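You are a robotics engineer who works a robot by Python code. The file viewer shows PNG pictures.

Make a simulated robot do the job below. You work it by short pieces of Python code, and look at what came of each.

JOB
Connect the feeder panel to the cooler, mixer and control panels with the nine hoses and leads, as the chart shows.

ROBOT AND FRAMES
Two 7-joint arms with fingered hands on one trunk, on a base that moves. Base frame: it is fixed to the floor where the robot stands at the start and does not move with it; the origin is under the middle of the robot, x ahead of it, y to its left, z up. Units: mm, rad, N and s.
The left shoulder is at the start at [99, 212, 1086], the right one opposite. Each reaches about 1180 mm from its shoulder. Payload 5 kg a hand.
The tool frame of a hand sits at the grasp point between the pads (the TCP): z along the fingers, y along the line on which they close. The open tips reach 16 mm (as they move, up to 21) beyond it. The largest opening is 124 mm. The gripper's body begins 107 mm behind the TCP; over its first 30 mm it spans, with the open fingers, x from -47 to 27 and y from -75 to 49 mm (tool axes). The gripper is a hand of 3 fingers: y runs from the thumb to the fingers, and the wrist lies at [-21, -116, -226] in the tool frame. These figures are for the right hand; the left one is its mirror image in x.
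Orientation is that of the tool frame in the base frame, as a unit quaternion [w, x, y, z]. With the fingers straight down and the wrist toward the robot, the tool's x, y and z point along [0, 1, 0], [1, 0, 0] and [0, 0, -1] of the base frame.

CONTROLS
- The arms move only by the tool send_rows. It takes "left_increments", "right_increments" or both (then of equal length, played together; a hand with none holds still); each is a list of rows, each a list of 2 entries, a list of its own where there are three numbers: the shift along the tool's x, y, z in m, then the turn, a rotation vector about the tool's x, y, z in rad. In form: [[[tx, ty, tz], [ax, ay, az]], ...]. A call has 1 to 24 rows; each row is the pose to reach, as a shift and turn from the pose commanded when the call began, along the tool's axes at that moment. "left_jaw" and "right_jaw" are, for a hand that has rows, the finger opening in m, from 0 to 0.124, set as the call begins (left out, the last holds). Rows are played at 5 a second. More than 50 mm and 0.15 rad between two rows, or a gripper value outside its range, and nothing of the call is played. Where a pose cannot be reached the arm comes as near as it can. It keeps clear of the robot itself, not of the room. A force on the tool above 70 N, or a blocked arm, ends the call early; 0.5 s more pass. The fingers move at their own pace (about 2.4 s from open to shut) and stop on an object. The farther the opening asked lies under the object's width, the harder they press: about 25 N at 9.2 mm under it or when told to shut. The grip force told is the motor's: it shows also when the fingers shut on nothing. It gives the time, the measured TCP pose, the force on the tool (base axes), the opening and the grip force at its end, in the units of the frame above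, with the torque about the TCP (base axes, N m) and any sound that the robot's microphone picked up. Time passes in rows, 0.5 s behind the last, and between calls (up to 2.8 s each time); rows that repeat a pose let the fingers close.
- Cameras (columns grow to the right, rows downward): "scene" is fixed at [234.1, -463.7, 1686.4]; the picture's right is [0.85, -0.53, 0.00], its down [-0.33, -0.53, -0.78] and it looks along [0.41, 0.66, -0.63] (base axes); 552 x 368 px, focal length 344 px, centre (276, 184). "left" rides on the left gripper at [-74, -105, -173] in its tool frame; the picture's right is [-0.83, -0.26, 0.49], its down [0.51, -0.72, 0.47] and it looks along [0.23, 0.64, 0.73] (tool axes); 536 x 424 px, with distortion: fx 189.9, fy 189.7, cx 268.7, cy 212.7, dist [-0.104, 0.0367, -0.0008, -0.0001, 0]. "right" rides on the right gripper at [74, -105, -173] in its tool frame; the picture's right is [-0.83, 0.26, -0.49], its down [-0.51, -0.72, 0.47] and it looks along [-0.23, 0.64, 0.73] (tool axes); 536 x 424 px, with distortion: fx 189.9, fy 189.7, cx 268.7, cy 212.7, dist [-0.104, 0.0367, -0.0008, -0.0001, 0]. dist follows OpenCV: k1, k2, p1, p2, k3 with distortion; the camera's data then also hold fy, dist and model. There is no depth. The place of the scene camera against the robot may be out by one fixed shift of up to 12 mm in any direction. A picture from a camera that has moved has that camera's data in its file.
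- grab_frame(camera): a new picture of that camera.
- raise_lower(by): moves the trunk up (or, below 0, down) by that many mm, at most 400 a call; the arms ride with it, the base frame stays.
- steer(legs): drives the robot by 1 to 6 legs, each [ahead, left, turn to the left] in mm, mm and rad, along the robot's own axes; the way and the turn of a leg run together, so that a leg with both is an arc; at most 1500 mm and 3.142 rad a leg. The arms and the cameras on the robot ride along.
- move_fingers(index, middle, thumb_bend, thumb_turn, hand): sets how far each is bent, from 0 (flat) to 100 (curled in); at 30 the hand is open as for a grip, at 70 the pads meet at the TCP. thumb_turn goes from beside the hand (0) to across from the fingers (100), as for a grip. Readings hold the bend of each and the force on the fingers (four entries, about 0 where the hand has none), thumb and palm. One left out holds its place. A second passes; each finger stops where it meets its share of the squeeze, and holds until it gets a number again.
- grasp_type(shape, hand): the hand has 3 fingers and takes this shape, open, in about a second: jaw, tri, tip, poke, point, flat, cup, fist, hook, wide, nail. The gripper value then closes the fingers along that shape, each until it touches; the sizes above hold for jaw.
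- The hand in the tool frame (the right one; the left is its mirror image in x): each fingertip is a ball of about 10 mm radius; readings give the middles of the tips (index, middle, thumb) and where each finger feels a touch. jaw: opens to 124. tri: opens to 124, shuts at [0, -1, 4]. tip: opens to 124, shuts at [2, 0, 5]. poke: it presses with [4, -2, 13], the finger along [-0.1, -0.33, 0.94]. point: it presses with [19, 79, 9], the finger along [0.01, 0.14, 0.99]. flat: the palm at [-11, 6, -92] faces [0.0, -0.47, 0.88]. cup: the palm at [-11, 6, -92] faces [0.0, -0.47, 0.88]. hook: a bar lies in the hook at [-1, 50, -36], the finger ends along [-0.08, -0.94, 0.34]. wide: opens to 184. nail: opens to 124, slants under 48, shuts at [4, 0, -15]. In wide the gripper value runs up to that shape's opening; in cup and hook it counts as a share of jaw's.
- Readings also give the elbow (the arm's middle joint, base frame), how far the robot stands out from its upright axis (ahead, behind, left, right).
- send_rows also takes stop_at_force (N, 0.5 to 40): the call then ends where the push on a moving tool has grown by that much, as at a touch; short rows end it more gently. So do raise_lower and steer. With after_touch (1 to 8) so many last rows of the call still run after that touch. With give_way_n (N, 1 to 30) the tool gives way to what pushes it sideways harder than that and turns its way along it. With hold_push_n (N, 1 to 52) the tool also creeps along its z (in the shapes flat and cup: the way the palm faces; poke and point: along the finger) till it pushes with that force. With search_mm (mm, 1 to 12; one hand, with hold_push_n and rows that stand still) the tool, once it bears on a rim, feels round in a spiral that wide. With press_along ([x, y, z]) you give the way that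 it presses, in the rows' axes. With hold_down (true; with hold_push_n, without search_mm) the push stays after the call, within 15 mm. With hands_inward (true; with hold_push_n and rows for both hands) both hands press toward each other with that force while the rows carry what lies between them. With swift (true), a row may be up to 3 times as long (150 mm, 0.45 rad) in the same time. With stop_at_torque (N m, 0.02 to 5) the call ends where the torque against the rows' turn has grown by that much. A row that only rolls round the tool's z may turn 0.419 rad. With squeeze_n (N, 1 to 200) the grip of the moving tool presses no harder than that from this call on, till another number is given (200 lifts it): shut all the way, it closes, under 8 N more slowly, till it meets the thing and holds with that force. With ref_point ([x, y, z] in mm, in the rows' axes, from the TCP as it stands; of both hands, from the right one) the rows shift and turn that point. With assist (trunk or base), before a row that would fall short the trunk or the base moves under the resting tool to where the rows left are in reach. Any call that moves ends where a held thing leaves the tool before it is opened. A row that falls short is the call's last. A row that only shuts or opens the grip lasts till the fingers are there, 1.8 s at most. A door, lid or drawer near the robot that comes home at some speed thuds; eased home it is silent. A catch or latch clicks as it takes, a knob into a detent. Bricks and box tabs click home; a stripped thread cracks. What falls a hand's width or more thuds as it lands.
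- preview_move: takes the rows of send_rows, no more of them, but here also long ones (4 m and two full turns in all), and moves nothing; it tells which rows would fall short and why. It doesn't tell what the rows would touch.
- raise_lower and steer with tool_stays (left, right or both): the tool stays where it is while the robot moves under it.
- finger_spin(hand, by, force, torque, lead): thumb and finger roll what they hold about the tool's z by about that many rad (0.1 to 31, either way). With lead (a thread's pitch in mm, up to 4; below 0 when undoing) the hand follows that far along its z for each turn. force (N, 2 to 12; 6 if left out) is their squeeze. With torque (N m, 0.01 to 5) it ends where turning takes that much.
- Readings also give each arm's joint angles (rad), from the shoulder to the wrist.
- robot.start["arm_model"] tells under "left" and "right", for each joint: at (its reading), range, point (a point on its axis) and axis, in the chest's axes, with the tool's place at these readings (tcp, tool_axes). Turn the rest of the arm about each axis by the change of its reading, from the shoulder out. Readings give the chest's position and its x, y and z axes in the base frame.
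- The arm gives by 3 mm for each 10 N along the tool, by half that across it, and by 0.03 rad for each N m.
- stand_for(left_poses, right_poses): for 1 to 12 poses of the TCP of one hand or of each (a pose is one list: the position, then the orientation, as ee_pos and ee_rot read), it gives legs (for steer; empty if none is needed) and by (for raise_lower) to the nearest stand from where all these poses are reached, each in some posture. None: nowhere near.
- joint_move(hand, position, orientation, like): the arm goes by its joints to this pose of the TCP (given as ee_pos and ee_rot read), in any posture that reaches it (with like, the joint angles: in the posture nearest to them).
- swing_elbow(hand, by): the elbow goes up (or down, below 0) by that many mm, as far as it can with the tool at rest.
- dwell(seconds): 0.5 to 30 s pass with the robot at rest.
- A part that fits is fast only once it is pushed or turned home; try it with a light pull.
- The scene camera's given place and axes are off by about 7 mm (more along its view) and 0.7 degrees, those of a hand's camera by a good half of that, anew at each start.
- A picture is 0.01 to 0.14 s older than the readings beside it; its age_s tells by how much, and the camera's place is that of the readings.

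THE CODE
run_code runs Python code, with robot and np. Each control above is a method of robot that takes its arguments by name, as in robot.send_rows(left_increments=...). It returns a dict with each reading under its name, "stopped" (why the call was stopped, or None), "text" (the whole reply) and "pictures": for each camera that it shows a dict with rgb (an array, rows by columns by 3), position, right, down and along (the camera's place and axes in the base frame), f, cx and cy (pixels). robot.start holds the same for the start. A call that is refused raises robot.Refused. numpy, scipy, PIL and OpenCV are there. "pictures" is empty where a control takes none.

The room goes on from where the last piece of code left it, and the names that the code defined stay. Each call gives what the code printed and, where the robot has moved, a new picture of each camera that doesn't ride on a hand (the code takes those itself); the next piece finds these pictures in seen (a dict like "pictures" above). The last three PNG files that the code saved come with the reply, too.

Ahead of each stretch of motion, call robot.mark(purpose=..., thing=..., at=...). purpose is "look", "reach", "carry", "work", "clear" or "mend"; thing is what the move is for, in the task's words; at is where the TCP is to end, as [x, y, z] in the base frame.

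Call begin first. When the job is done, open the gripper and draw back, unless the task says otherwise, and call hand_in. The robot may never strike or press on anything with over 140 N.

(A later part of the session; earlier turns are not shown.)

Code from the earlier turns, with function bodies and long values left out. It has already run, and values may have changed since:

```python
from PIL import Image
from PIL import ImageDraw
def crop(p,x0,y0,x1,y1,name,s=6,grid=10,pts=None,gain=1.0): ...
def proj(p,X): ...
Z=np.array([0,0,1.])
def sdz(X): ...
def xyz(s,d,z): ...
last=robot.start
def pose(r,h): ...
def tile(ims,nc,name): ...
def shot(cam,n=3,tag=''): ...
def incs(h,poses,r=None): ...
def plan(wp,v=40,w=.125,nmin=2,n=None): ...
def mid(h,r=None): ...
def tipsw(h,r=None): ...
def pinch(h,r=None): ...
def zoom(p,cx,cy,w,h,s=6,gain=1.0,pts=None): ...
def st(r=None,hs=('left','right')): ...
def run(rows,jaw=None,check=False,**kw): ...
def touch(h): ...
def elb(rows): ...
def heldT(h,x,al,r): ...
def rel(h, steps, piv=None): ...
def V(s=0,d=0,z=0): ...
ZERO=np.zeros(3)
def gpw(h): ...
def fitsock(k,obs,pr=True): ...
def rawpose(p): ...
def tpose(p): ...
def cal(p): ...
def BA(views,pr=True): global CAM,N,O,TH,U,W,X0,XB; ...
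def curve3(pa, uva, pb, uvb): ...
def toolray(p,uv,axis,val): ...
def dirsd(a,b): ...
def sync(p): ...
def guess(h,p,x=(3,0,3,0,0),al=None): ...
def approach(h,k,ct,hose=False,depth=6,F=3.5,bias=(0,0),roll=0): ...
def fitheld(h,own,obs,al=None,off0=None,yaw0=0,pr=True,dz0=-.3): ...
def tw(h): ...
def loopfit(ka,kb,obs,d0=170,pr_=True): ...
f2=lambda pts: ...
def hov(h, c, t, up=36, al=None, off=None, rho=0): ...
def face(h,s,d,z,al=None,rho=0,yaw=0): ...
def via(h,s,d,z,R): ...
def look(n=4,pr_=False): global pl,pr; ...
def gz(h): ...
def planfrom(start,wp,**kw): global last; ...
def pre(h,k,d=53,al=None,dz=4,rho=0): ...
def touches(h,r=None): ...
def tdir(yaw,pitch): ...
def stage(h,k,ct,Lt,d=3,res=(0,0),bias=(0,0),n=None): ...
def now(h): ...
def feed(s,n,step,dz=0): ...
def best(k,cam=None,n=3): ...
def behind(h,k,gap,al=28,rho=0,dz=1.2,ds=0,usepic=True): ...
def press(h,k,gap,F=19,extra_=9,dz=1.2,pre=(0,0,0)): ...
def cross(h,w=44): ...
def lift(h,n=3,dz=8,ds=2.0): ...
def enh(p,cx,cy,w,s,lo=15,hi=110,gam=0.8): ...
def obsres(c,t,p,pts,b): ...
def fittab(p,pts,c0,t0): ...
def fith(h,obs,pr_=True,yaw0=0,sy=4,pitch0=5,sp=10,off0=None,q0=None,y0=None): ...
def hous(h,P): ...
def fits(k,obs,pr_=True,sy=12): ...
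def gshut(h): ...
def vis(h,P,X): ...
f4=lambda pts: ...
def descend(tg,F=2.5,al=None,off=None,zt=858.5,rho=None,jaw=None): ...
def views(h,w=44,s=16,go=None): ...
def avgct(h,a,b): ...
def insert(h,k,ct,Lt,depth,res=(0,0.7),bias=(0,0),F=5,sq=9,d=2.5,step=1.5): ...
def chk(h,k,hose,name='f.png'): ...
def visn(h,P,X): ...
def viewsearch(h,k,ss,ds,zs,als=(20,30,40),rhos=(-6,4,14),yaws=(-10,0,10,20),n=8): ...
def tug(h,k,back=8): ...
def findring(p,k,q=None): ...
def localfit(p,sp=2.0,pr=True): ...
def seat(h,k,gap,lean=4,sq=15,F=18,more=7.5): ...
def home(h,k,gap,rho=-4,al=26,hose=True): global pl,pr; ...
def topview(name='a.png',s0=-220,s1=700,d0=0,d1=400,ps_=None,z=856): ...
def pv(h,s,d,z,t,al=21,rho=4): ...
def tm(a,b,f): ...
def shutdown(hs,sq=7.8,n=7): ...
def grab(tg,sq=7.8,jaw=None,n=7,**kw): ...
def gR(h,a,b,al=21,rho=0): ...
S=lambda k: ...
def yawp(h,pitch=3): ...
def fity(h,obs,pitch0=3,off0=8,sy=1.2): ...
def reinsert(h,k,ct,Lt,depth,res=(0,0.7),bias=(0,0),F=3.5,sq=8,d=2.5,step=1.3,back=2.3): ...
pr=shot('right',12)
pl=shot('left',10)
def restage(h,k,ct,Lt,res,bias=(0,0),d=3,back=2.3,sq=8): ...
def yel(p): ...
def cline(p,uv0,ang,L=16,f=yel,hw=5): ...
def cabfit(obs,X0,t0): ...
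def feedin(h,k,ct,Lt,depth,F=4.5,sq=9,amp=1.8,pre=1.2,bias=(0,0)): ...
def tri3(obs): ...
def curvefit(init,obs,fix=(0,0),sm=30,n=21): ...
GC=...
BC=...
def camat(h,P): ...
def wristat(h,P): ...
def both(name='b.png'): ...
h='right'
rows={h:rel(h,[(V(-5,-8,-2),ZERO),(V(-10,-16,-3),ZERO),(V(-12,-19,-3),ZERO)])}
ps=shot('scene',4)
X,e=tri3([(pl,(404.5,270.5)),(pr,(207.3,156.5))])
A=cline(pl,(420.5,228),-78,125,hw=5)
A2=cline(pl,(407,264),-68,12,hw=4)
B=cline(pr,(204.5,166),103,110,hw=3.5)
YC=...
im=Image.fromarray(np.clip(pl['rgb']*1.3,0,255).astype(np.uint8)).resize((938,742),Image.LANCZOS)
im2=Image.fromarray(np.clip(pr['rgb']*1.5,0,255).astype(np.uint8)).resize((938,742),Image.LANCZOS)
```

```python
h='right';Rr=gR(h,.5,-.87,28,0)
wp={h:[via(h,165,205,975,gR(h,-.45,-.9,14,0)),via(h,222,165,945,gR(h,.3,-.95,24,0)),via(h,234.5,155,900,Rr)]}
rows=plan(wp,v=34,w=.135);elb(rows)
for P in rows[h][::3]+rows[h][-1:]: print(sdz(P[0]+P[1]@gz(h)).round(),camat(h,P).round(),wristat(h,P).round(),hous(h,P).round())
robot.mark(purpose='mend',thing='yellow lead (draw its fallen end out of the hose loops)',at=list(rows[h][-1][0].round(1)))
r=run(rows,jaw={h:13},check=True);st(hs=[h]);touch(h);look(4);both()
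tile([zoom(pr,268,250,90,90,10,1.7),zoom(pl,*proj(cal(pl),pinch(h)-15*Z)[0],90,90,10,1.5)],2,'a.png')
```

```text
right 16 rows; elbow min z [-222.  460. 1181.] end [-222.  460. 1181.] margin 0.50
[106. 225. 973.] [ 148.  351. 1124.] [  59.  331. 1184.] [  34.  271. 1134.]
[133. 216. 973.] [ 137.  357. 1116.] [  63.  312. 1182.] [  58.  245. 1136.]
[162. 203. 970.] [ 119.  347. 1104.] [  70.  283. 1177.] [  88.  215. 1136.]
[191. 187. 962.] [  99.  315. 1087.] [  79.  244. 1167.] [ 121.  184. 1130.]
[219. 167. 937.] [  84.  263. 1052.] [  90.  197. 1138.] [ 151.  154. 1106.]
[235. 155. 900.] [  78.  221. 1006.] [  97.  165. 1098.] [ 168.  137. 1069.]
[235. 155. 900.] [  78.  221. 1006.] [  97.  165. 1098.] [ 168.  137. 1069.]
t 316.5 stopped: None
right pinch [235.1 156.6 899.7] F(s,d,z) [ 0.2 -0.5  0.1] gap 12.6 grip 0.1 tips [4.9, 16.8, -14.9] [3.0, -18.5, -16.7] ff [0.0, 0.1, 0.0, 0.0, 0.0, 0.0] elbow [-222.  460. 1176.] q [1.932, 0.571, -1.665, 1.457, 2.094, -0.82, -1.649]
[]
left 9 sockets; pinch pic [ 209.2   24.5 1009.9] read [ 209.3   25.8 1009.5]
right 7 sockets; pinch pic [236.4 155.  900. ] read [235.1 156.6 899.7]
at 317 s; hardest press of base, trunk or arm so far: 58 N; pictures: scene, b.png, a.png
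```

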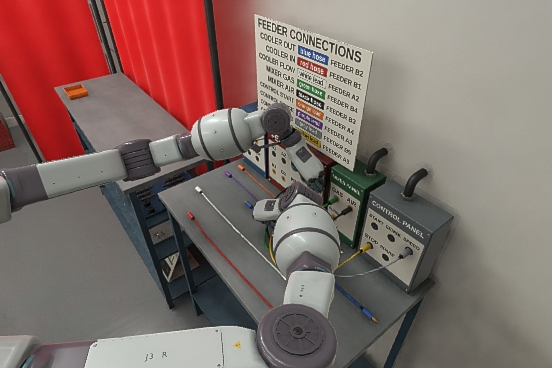

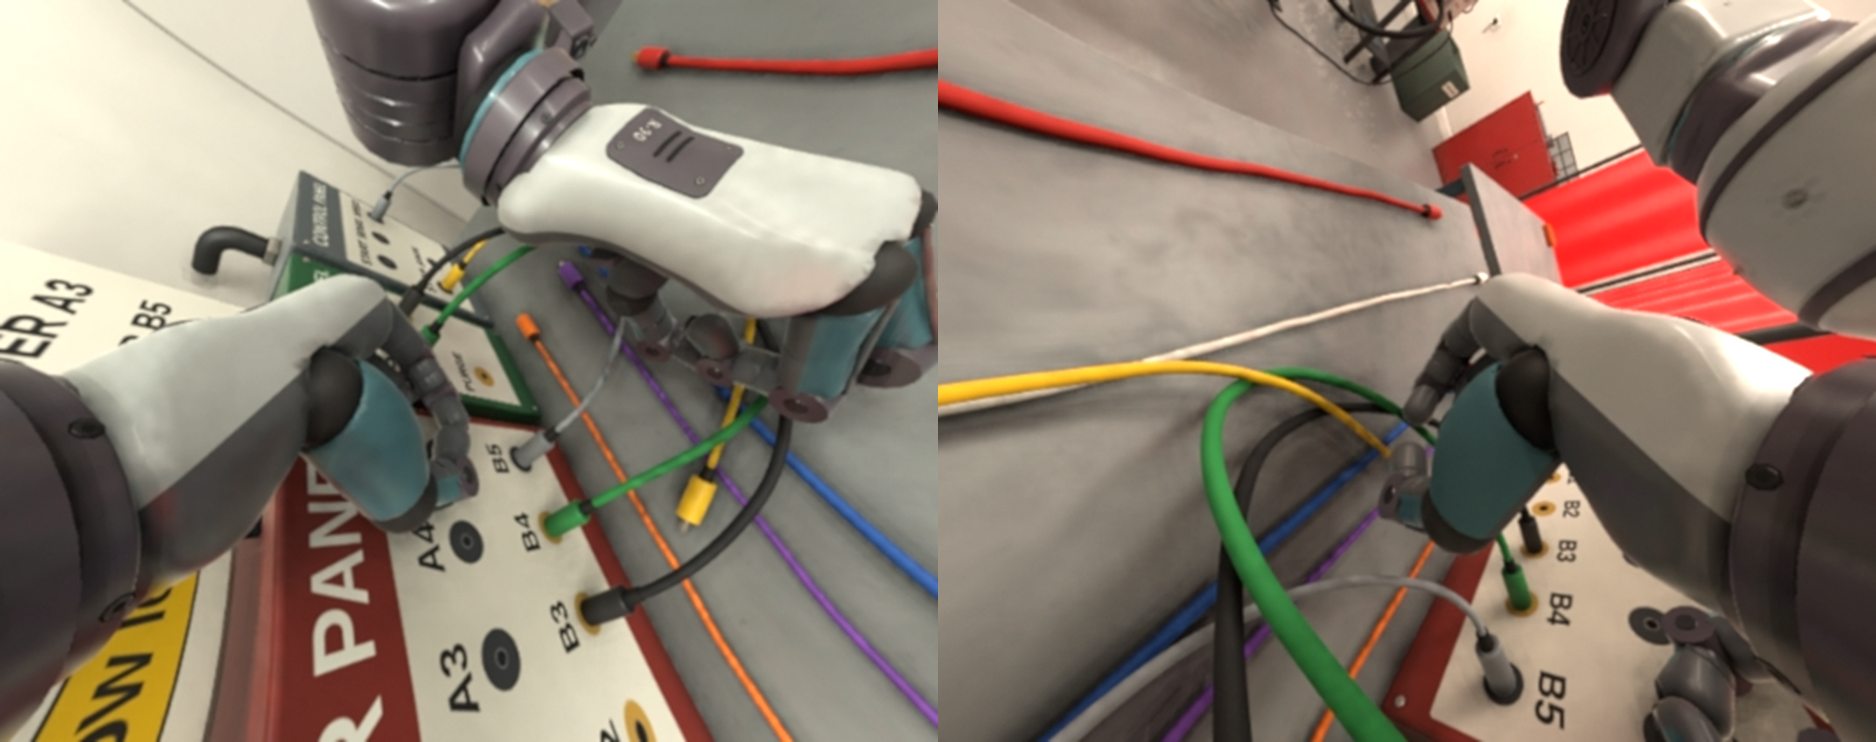

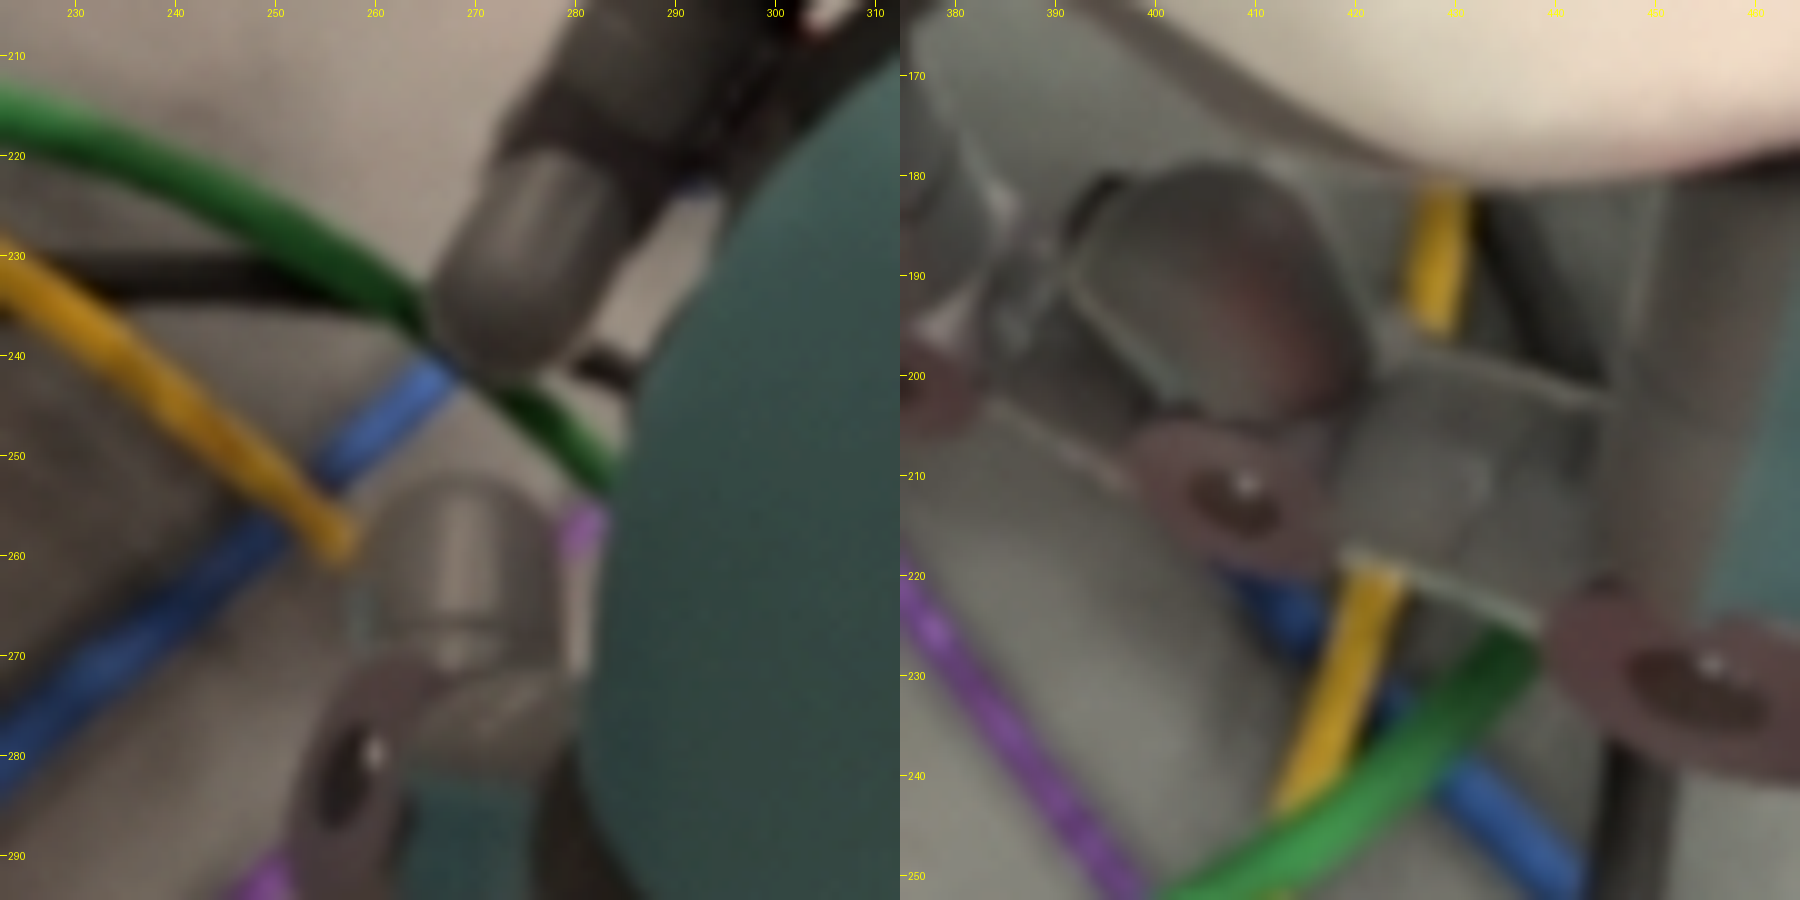

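```python
A=np.array([(428.6,183),(428,188),(427.3,193),(422,222),(420,227.5),(418,233),(415,241)]);B=np.array([(224,232.8),(232,238.6),(240,244.6),(248,251),(252,254.5),(256,258)])
cabfit([(pl,A),(pr,B)],xyz(252,138,868),dirsd(.64,-.77))
print(sdz(tipsw('right')))
```

```text
-8 [255.1 130.2 863.6] [33.  -1.3]
0 [250.6 136.9 863.9] [34.5 -2.6]
10 [244.8 145.  864.5] [36.3 -4.3]
20 [238.8 153.  865.4] [38.1 -5.9]
40 [225.9 168.3 868. ] [41.5 -9.2]
cost 9.6 [ 1.79 -4.12 -0.09  0.04  3.36  2.89]
[[250.15 165.81 898.44]
 [220.05 147.36 900.97]]
at 317 s; hardest press of base, trunk or arm so far: 58 N; pictures: none, as the robot has not moved
```

```python
h='right';x,R=tpose(pr);dl=xyz(232,161,869)-(x+R@mid(h));H=-dl[2];dh=dl.copy();dh[2]=0
rows={h:rel(h,[(dh*min(1,i/3)-Z*H*f,ZERO) for i,f in zip(range(1,7),(.15,.38,.6,.8,.93,1))])}
robot.mark(purpose='mend',thing='yellow lead (pinch it near the plug)',at=list(rows[h][-1][0].round(1)))
r=run(rows,jaw={h:10},stop_at_force=3);st(hs=[h]);touch(h);look(4)
tile([zoom(pr,268,250,90,90,10,1.9),zoom(pl,*proj(cal(pl),pinch(h))[0],90,90,10,1.6)],2,'a.png');both()
```

```text
>> stopped in row 6 (right hand): the force on the tool changed by as much as was asked; the commanded pose now lies on the row's line, as far along as the tool got
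t 318.7 stopped: stopped in row 6 (right hand): the force on the tool changed by as much as was asked; the commanded pose now lies on the row's line, as far along as the tool got
right pinch [231.4 163.5 870.5] F(s,d,z) [ 0.9 -0.8  1.7] gap 9.9 grip 0.0 tips [5.1, 14.7, -14.3] [3.4, -16.0, -15.5] ff [0.0, 0.1, 0.0, 0.0, 0.0, 0.0] elbow [-223.  464. 1160.] q [1.909, 0.576, -1.682, 1.461, 2.096, -0.792, -1.676]
[]
left 9 sockets; pinch pic [ 209.1   24.5 1009.7] read [ 209.2   25.6 1009.1]
right 5 sockets; pinch pic [232.1 160.1 869.9] read [231.4 163.5 870.5]
at 319 s; hardest press of base, trunk or arm so far: 58 N; pictures: scene, a.png, b.png
```

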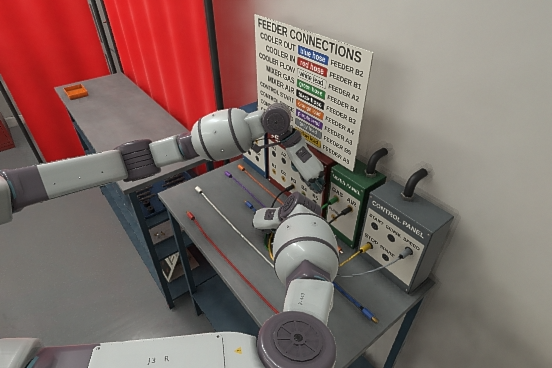

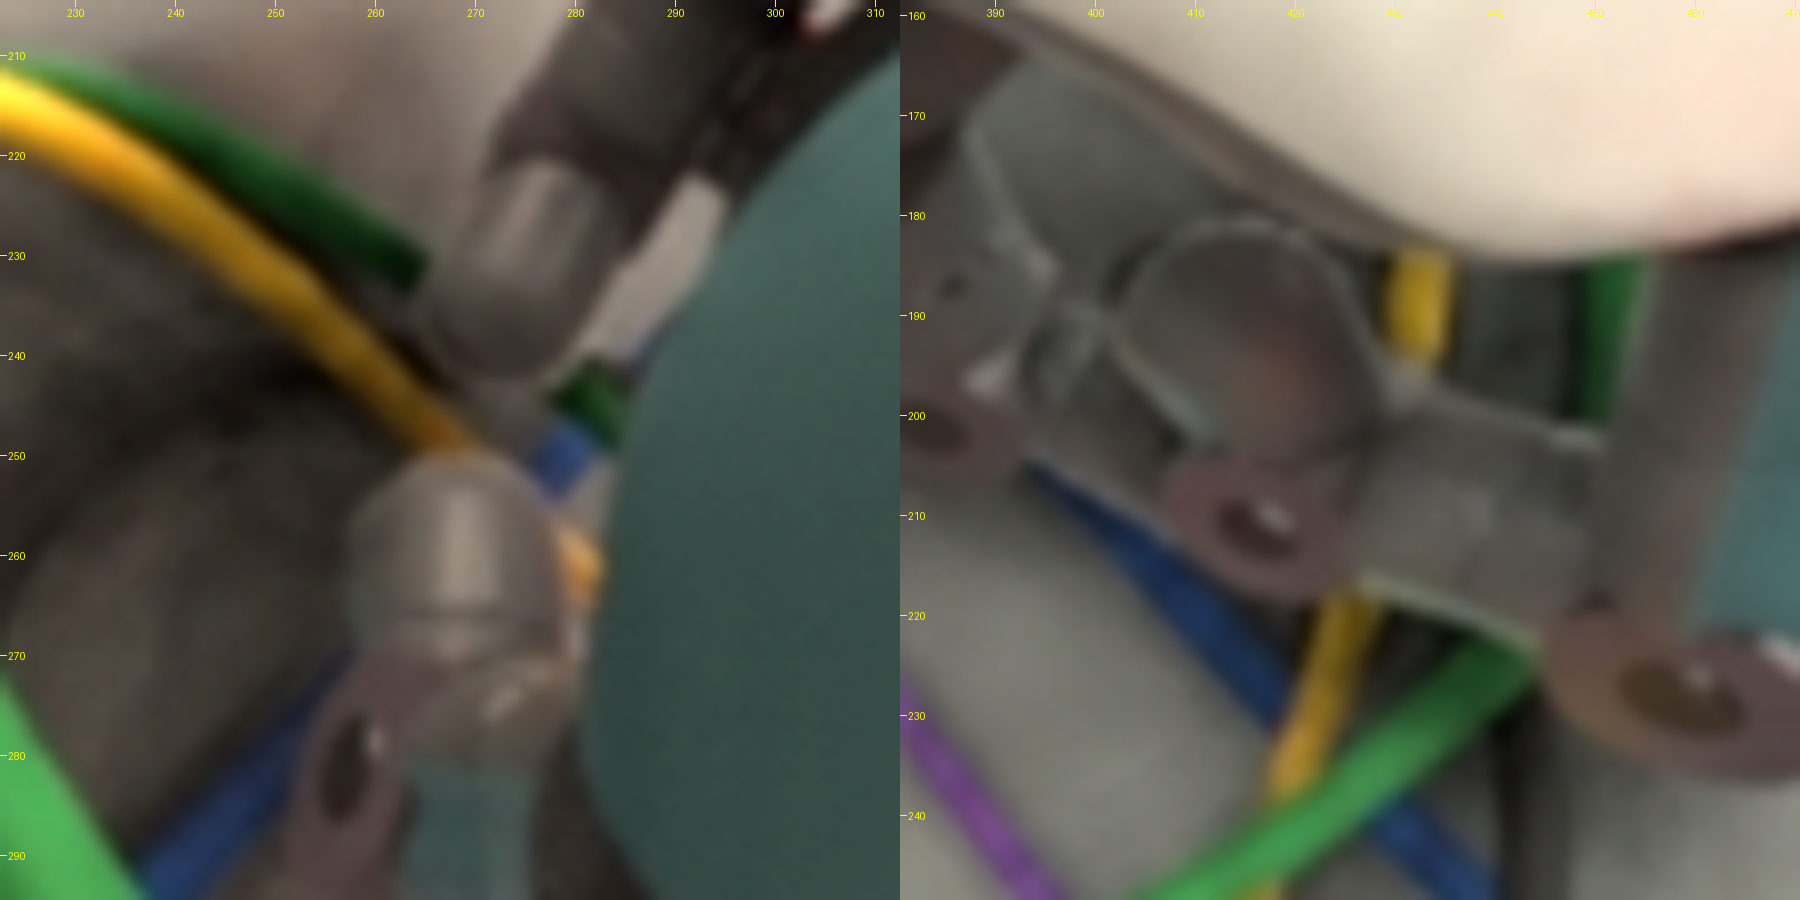

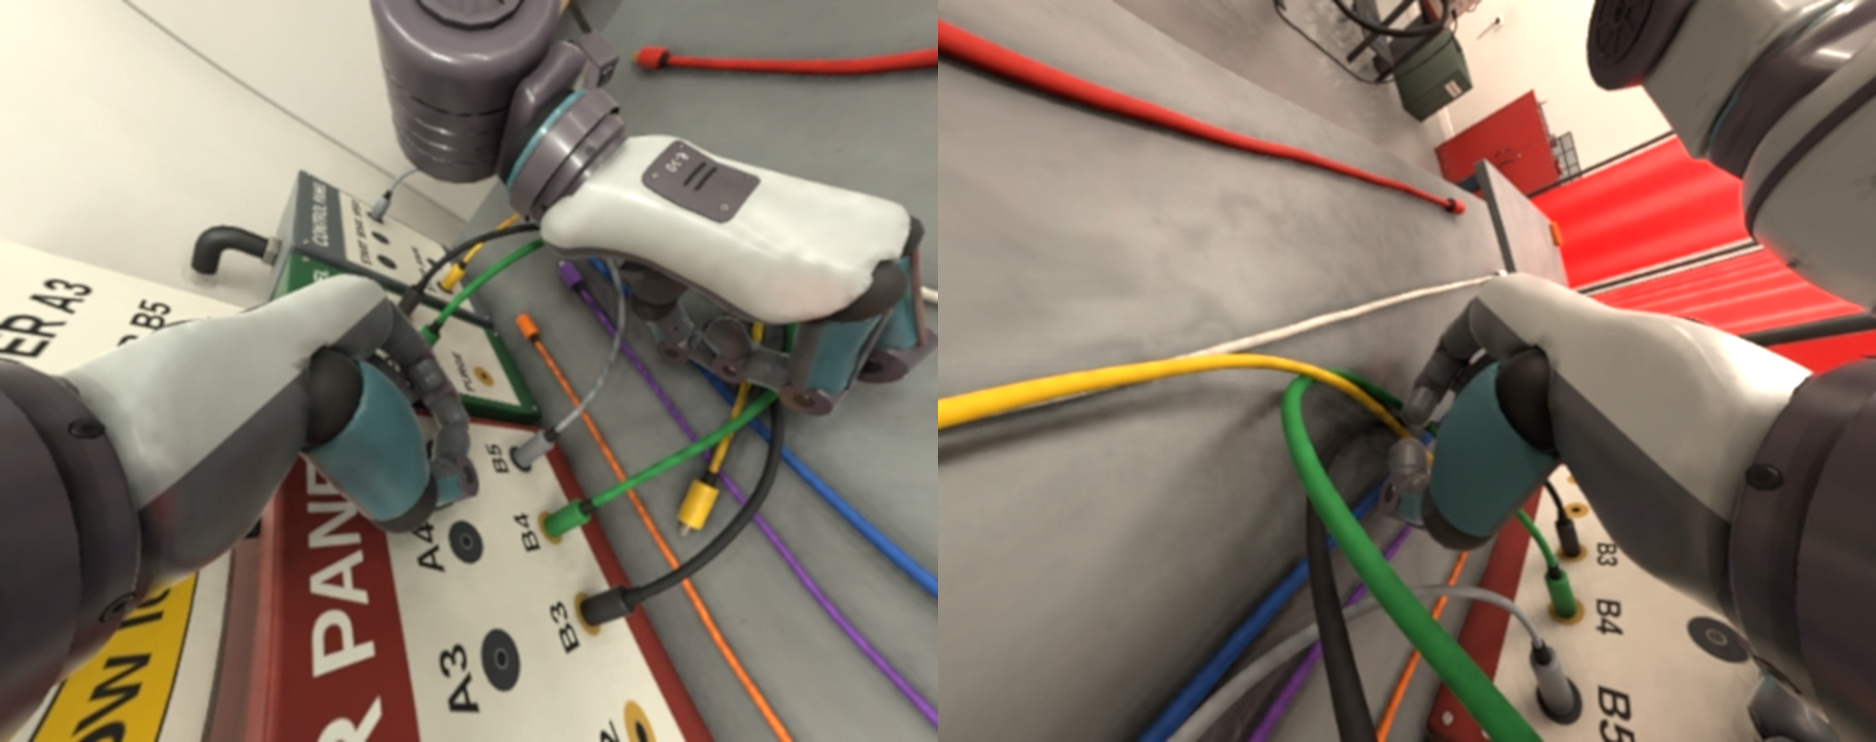

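```python
A=np.array([(432.2,185),(432.2,189),(432,193),(425,220),(423,226),(420.7,232),(419,237),(416.3,247)]);B=np.array([(240,223),(248,229.6),(254,235.3),(260,241.8),(266,248.2),(280.5,261.5)])
cabfit([(pl,A),(pr,B)],xyz(252,138,863),dirsd(.64,-.77))
x,R=tpose(pr);print(sdz(x+np.array(last['right_fingertips'])@R.T));localfit(pr)
```

```text
-8 [256.4 131.3 858.9] [34.7 -2.3]
0 [251.8 137.9 859.3] [35.5 -3. ]
10 [245.9 146.  859.9] [36.4 -4. ]
20 [239.9 154.  860.7] [37.3 -4.9]
40 [227.5 169.7 862.7] [39.  -6.9]
cost 103.5 [ 0.22 -3.69 -0.07  0.05  1.66  1.68]
[[245.12 168.22 868.95]
 [226.73 161.98 915.09]
 [219.04 152.02 870.91]]
right dv [ 1.38  0.48  1.44 -0.32 -0.97 -1.34] cost 1.4 {'A4': (np.float64(0.8), [-0.1, -0.1]), 'B2': (np.float64(0.6), [0.2, 0.1]), 'B3': (np.float64(0.7), [-0.1, -0.0]), 'B4': (np.float64(0.6), [0.1, 0.0]), 'B5': (np.float64(0.8), [0.1, 0.1])}
at 319 s; hardest press of base, trunk or arm so far: 58 N; pictures: none, as the robot has not moved
```

```python
h='right'
rows={h:rel(h,[(V(1.5,0,0),ZERO),(V(2.5,-.3,-.5),ZERO),(V(2.5,-.3,-.5),ZERO),(V(2.5,-.3,-.5),ZERO),(V(2,0,3),ZERO),(V(0,2,9),ZERO),(V(-3,5,16),ZERO),(V(-6,8,22),ZERO)])}
robot.mark(purpose='mend',thing='yellow lead (pinch it near the plug)',at=list(rows[h][-1][0].round(1)))
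r=run(rows,jaw={h:0},squeeze_n=9);st(hs=[h]);touch(h);look(4)
tile([zoom(pr,268,250,90,90,10,1.9),zoom(pl,*proj(cal(pl),pinch(h))[0],90,90,10,1.6)],2,'a.png');both()
```

```text
t 320.8 stopped: None
right pinch [224.3 171.8 892.9] F(s,d,z) [-0.2 -0.5 -0.1] gap 0.0 grip 9.0 tips [7.5, 7.0, -13.9] [2.7, -9.2, -15.9] ff [0.1, 0.0, 0.0, 0.0, 0.0, 0.1] elbow [-238.  470. 1171.] q [1.932, 0.607, -1.672, 1.511, 2.079, -0.803, -1.635]
[]
left 9 sockets; pinch pic [ 209.2   24.4 1009.6] read [ 209.2   25.7 1009.2]
right 6 sockets; pinch pic [225.7 170.  890.9] read [224.3 171.8 892.9]
at 321 s; hardest press of base, trunk or arm so far: 58 N; pictures: scene, a.png, b.png
```

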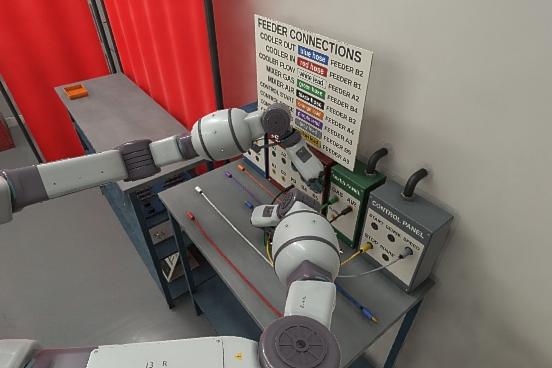

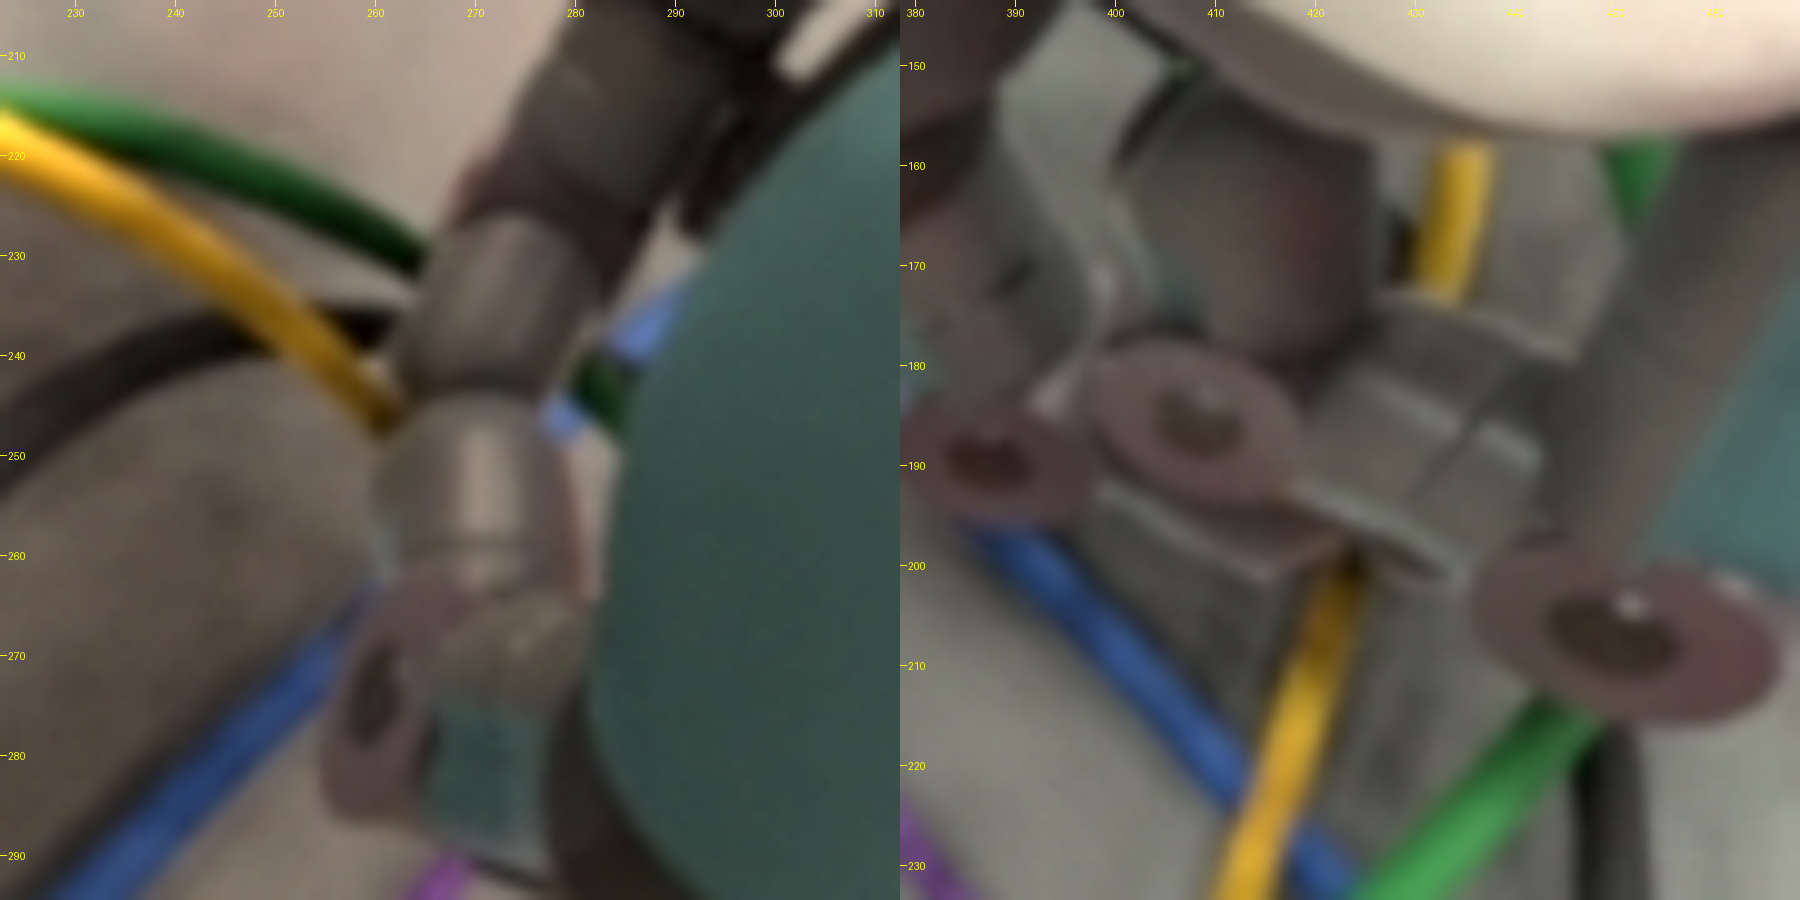

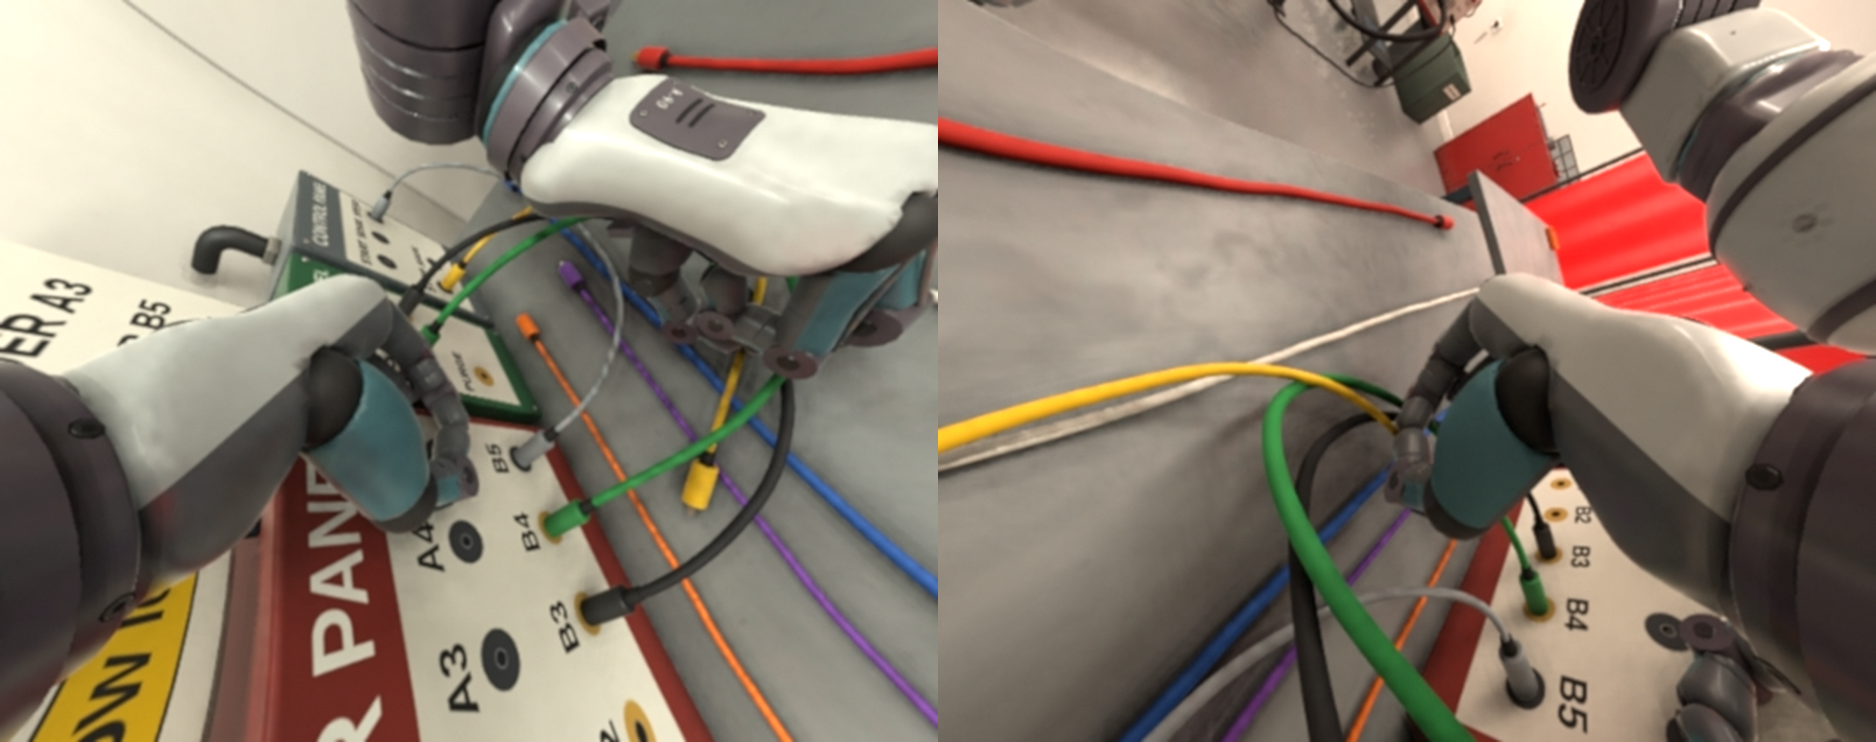

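```python
h='right'
wp={h:[via(h,192,192,899,gR(h,.35,-.94,28,0)),via(h,172,205,925,gR(h,.15,-.99,30,0)),via(h,180,210,985,gR(h,.08,-1,34,0)),via(h,192,205,1030,gR(h,.08,-1,38,0))]}
rows=plan(wp,v=18,w=.08);elb(rows)
for P in rows[h][::3]+rows[h][-1:]: print(sdz(P[0]+P[1]@gz(h)).round(),camat(h,P).round(),wristat(h,P).round(),hous(h,P).round())
P=pose(last,'left');print(camat('left',P),wristat('left',P))
robot.mark(purpose='mend',thing='yellow lead (draw its fallen end out of the hose loops)',at=list(rows[h][-1][0].round(1)))
r=run(rows,check=True);st(hs=[h]);touch(h);look(6);both()
```

```text
right 13 rows; elbow min z [-244.  474. 1176.] end [-305.  523. 1302.] margin 0.57
[219. 174. 895.] [  64.  244. 1001.] [  82.  187. 1092.] [ 153.  157. 1064.]
[187. 195. 907.] [  48.  296. 1012.] [  55.  237. 1104.] [ 118.  194. 1076.]
[175. 206. 949.] [  55.  335. 1046.] [  51.  281. 1141.] [ 106.  226. 1116.]
[184. 207. 998.] [  69.  346. 1086.] [  62.  299. 1184.] [ 115.  240. 1163.]
[ 192.  205. 1031.] [  77.  348. 1111.] [  70.  305. 1212.] [ 122.  246. 1194.]
[ 192.  205. 1031.] [  77.  348. 1111.] [  70.  305. 1212.] [ 122.  246. 1194.]
[ 304.8   149.15 1134.82] [ 311.91   80.63 1219.74]
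t 324.0 stopped: None
right pinch [ 192.7  203.7 1027.8] F(s,d,z) [ 1.  -0.6 -0.4] gap 0.0 grip 8.8 tips [7.5, 7.0, -13.9] [2.7, -9.2, -15.9] ff [0.0, 0.1, 0.0, 0.0, 0.1, 0.0] elbow [-299.  519. 1304.] q [2.302, 0.775, -1.911, 1.937, 1.415, -0.489, -0.586]
[]
left 9 sockets; pinch pic [ 209.2   24.4 1009.6] read [ 209.1   25.7 1009.3]
right 4 sockets; pinch pic [ 194.   203.3 1028.1] read [ 192.7  203.7 1027.8]
at 324 s; hardest press of base, trunk or arm so far: 58 N; pictures: scene, b.png
```

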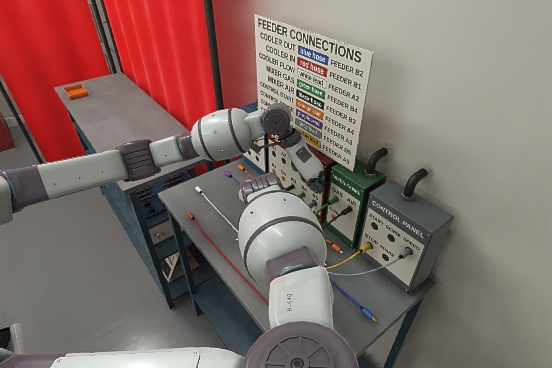

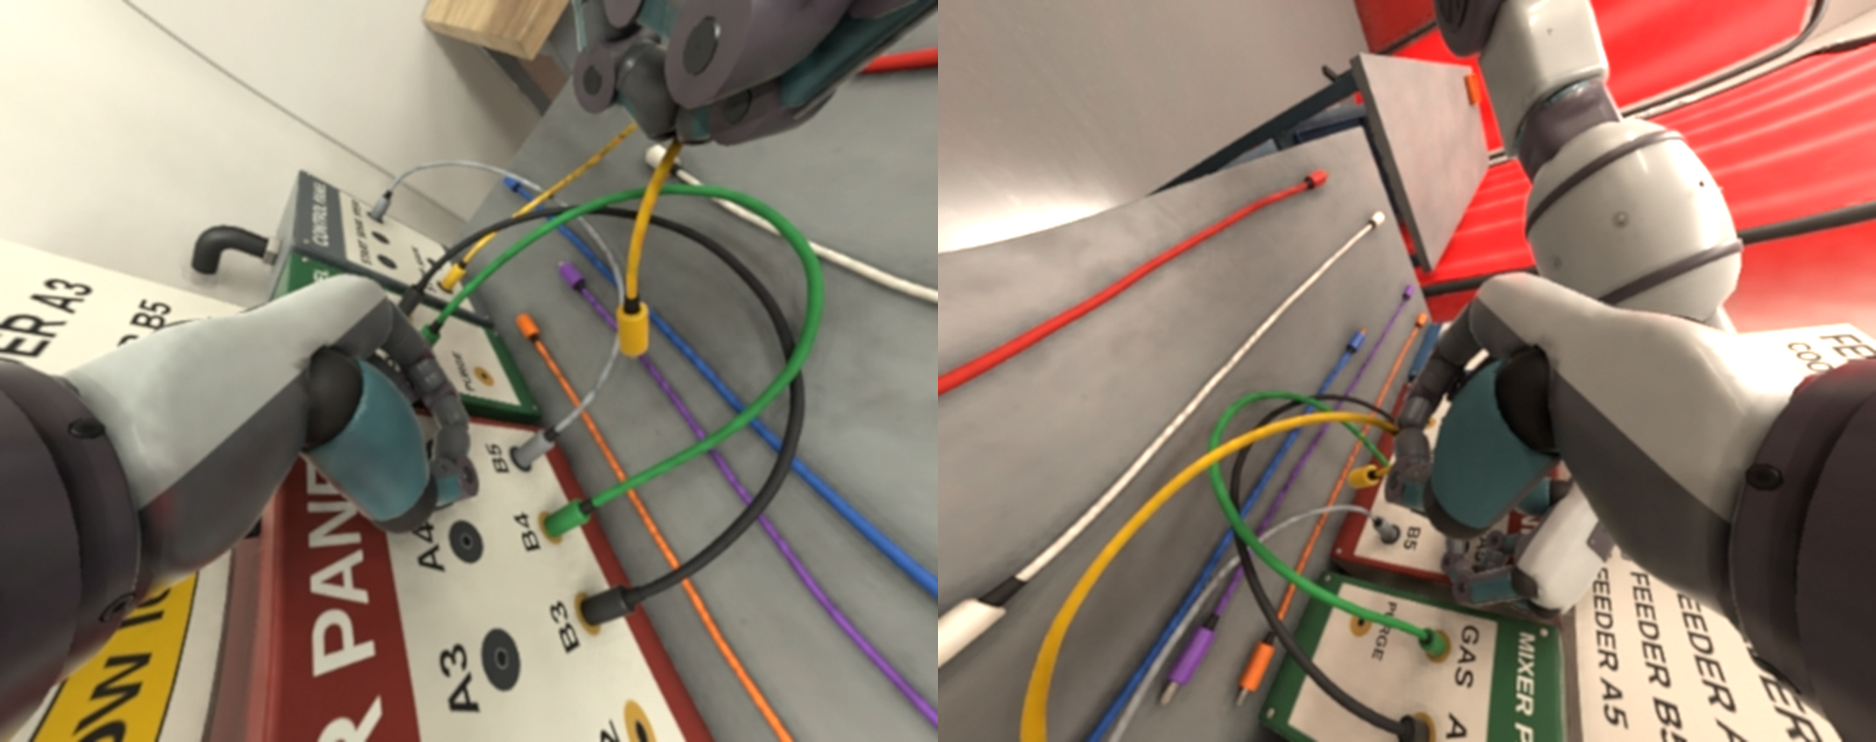

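```python
tile([zoom(pl,365,150,110,130,7,1.4),zoom(pr,250,262,60,60,15,1.7)],2,'a.png')
X,e=tri3([(pl,(360.5,173)),(pr,(249,270.3))]);print('collar',sdz(X).round(1),e)
X2,e=tri3([(pl,(362,196)),(pr,(237,274))]);print('front',sdz(X2).round(1),e)
```

```text
collar [202.6 141.3 970. ] [[0.2, 0.0], [0.1, 0.2]]
front [205.2 124.5 939.2] [[-0.2, -0.0], [-0.1, -0.3]]
at 324 s; hardest press of base, trunk or arm so far: 58 N; pictures: a.png
```

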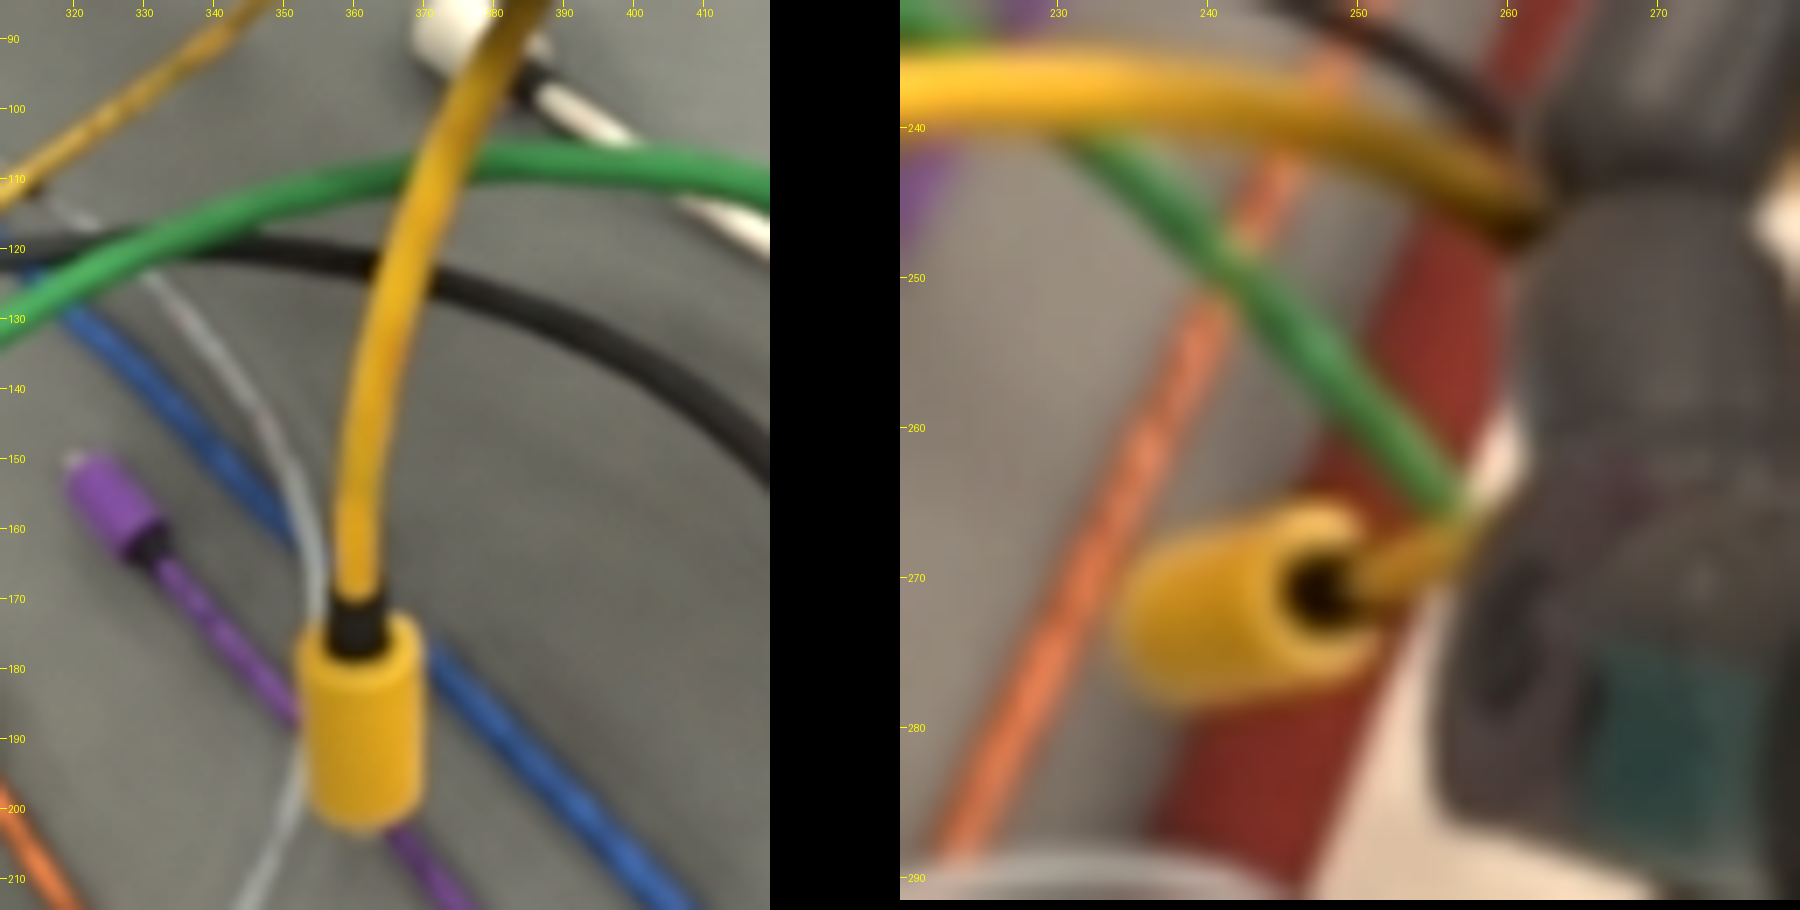

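```python
h='right'
wp={h:[via(h,245,222,1028,gR(h,.42,-.9,38,0)),via(h,285,228,1005,gR(h,.68,-.73,38,0)),via(h,297,228,955,gR(h,.75,-.66,38,0)),via(h,286,238,918,gR(h,.77,-.64,35,0)),via(h,275,247,888,gR(h,.78,-.62,32,0))]}
rows=plan(wp,v=19,w=.08);elb(rows)
for P in rows[h][::3]+rows[h][-1:]: print(sdz(P[0]+P[1]@gz(h)).round(),camat(h,P).round(),wristat(h,P).round(),hous(h,P).round())
print(robot.preview_move(right_increments=incs(h,rows[h]))['text'][:300])
```

```text
right 17 rows; elbow min z [-223.  464. 1158.] end [-223.  464. 1158.] margin 0.58
[ 196.  204. 1029.] [  77.  344. 1111.] [  71.  301. 1211.] [ 125.  243. 1193.]
[ 226.  215. 1027.] [  81.  328. 1108.] [  84.  284. 1209.] [ 149.  238. 1191.]
[ 259.  224. 1020.] [  92.  300. 1101.] [ 104.  259. 1201.] [ 178.  229. 1183.]
[288. 228. 991.] [ 108.  265. 1072.] [ 129.  227. 1172.] [ 208.  215. 1154.]
[292. 233. 938.] [ 111.  252. 1022.] [ 138.  215. 1121.] [ 217.  210. 1102.]
[277. 245. 894.] [100. 255. 989.] [ 134.  214. 1085.] [ 212.  213. 1061.]
[275. 247. 888.] [ 99. 255. 985.] [ 133.  214. 1080.] [ 211.  213. 1056.]
every row is in reach
right fingertips at the last pose, as now bent (base frame): [[530.0, 252.0, 886.0], [531.0, 235.0, 944.0], [545.0, 246.0, 889.0]]
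at 324 s; hardest press of base, trunk or arm so far: 58 N; pictures: scene
```

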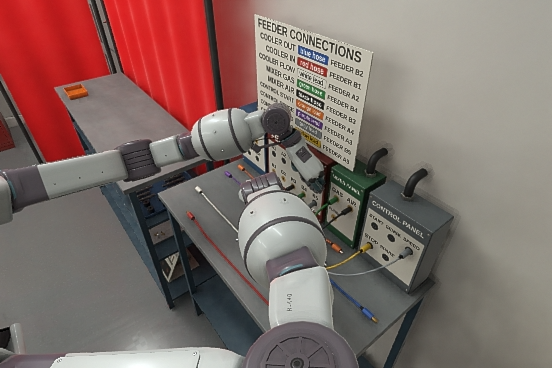

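```python
robot.mark(purpose='mend',thing='yellow lead (lay its end on the table to grip the plug anew)',at=list(rows[h][-1][0].round(1)))
r=run(rows);st(hs=[h]);look(4);both();topview('a.png',s0=100,s1=620,d0=40,d1=380)
```

```text
t 328.1 stopped: None
right pinch [275.3 247.7 887.1] F(s,d,z) [-0.7  0.5  1.2] gap 0.0 grip 9.1 tips [7.4, 6.9, -13.0] [2.7, -9.2, -15.9] ff [0.0, 0.0, 0.0, 0.0, 0.1, 0.1] elbow [-223.  467. 1157.] q [1.895, 0.576, -1.649, 1.599, 2.164, -0.913, -1.932]
left 9 sockets; pinch pic [ 209.2   24.5 1010. ] read [ 209.2   25.6 1009.4]
right 6 sockets; pinch pic [278.3 247.9 886.7] read [275.3 247.7 887.1]
at 328 s; hardest press of base, trunk or arm so far: 58 N; pictures: scene, b.png, a.png
```

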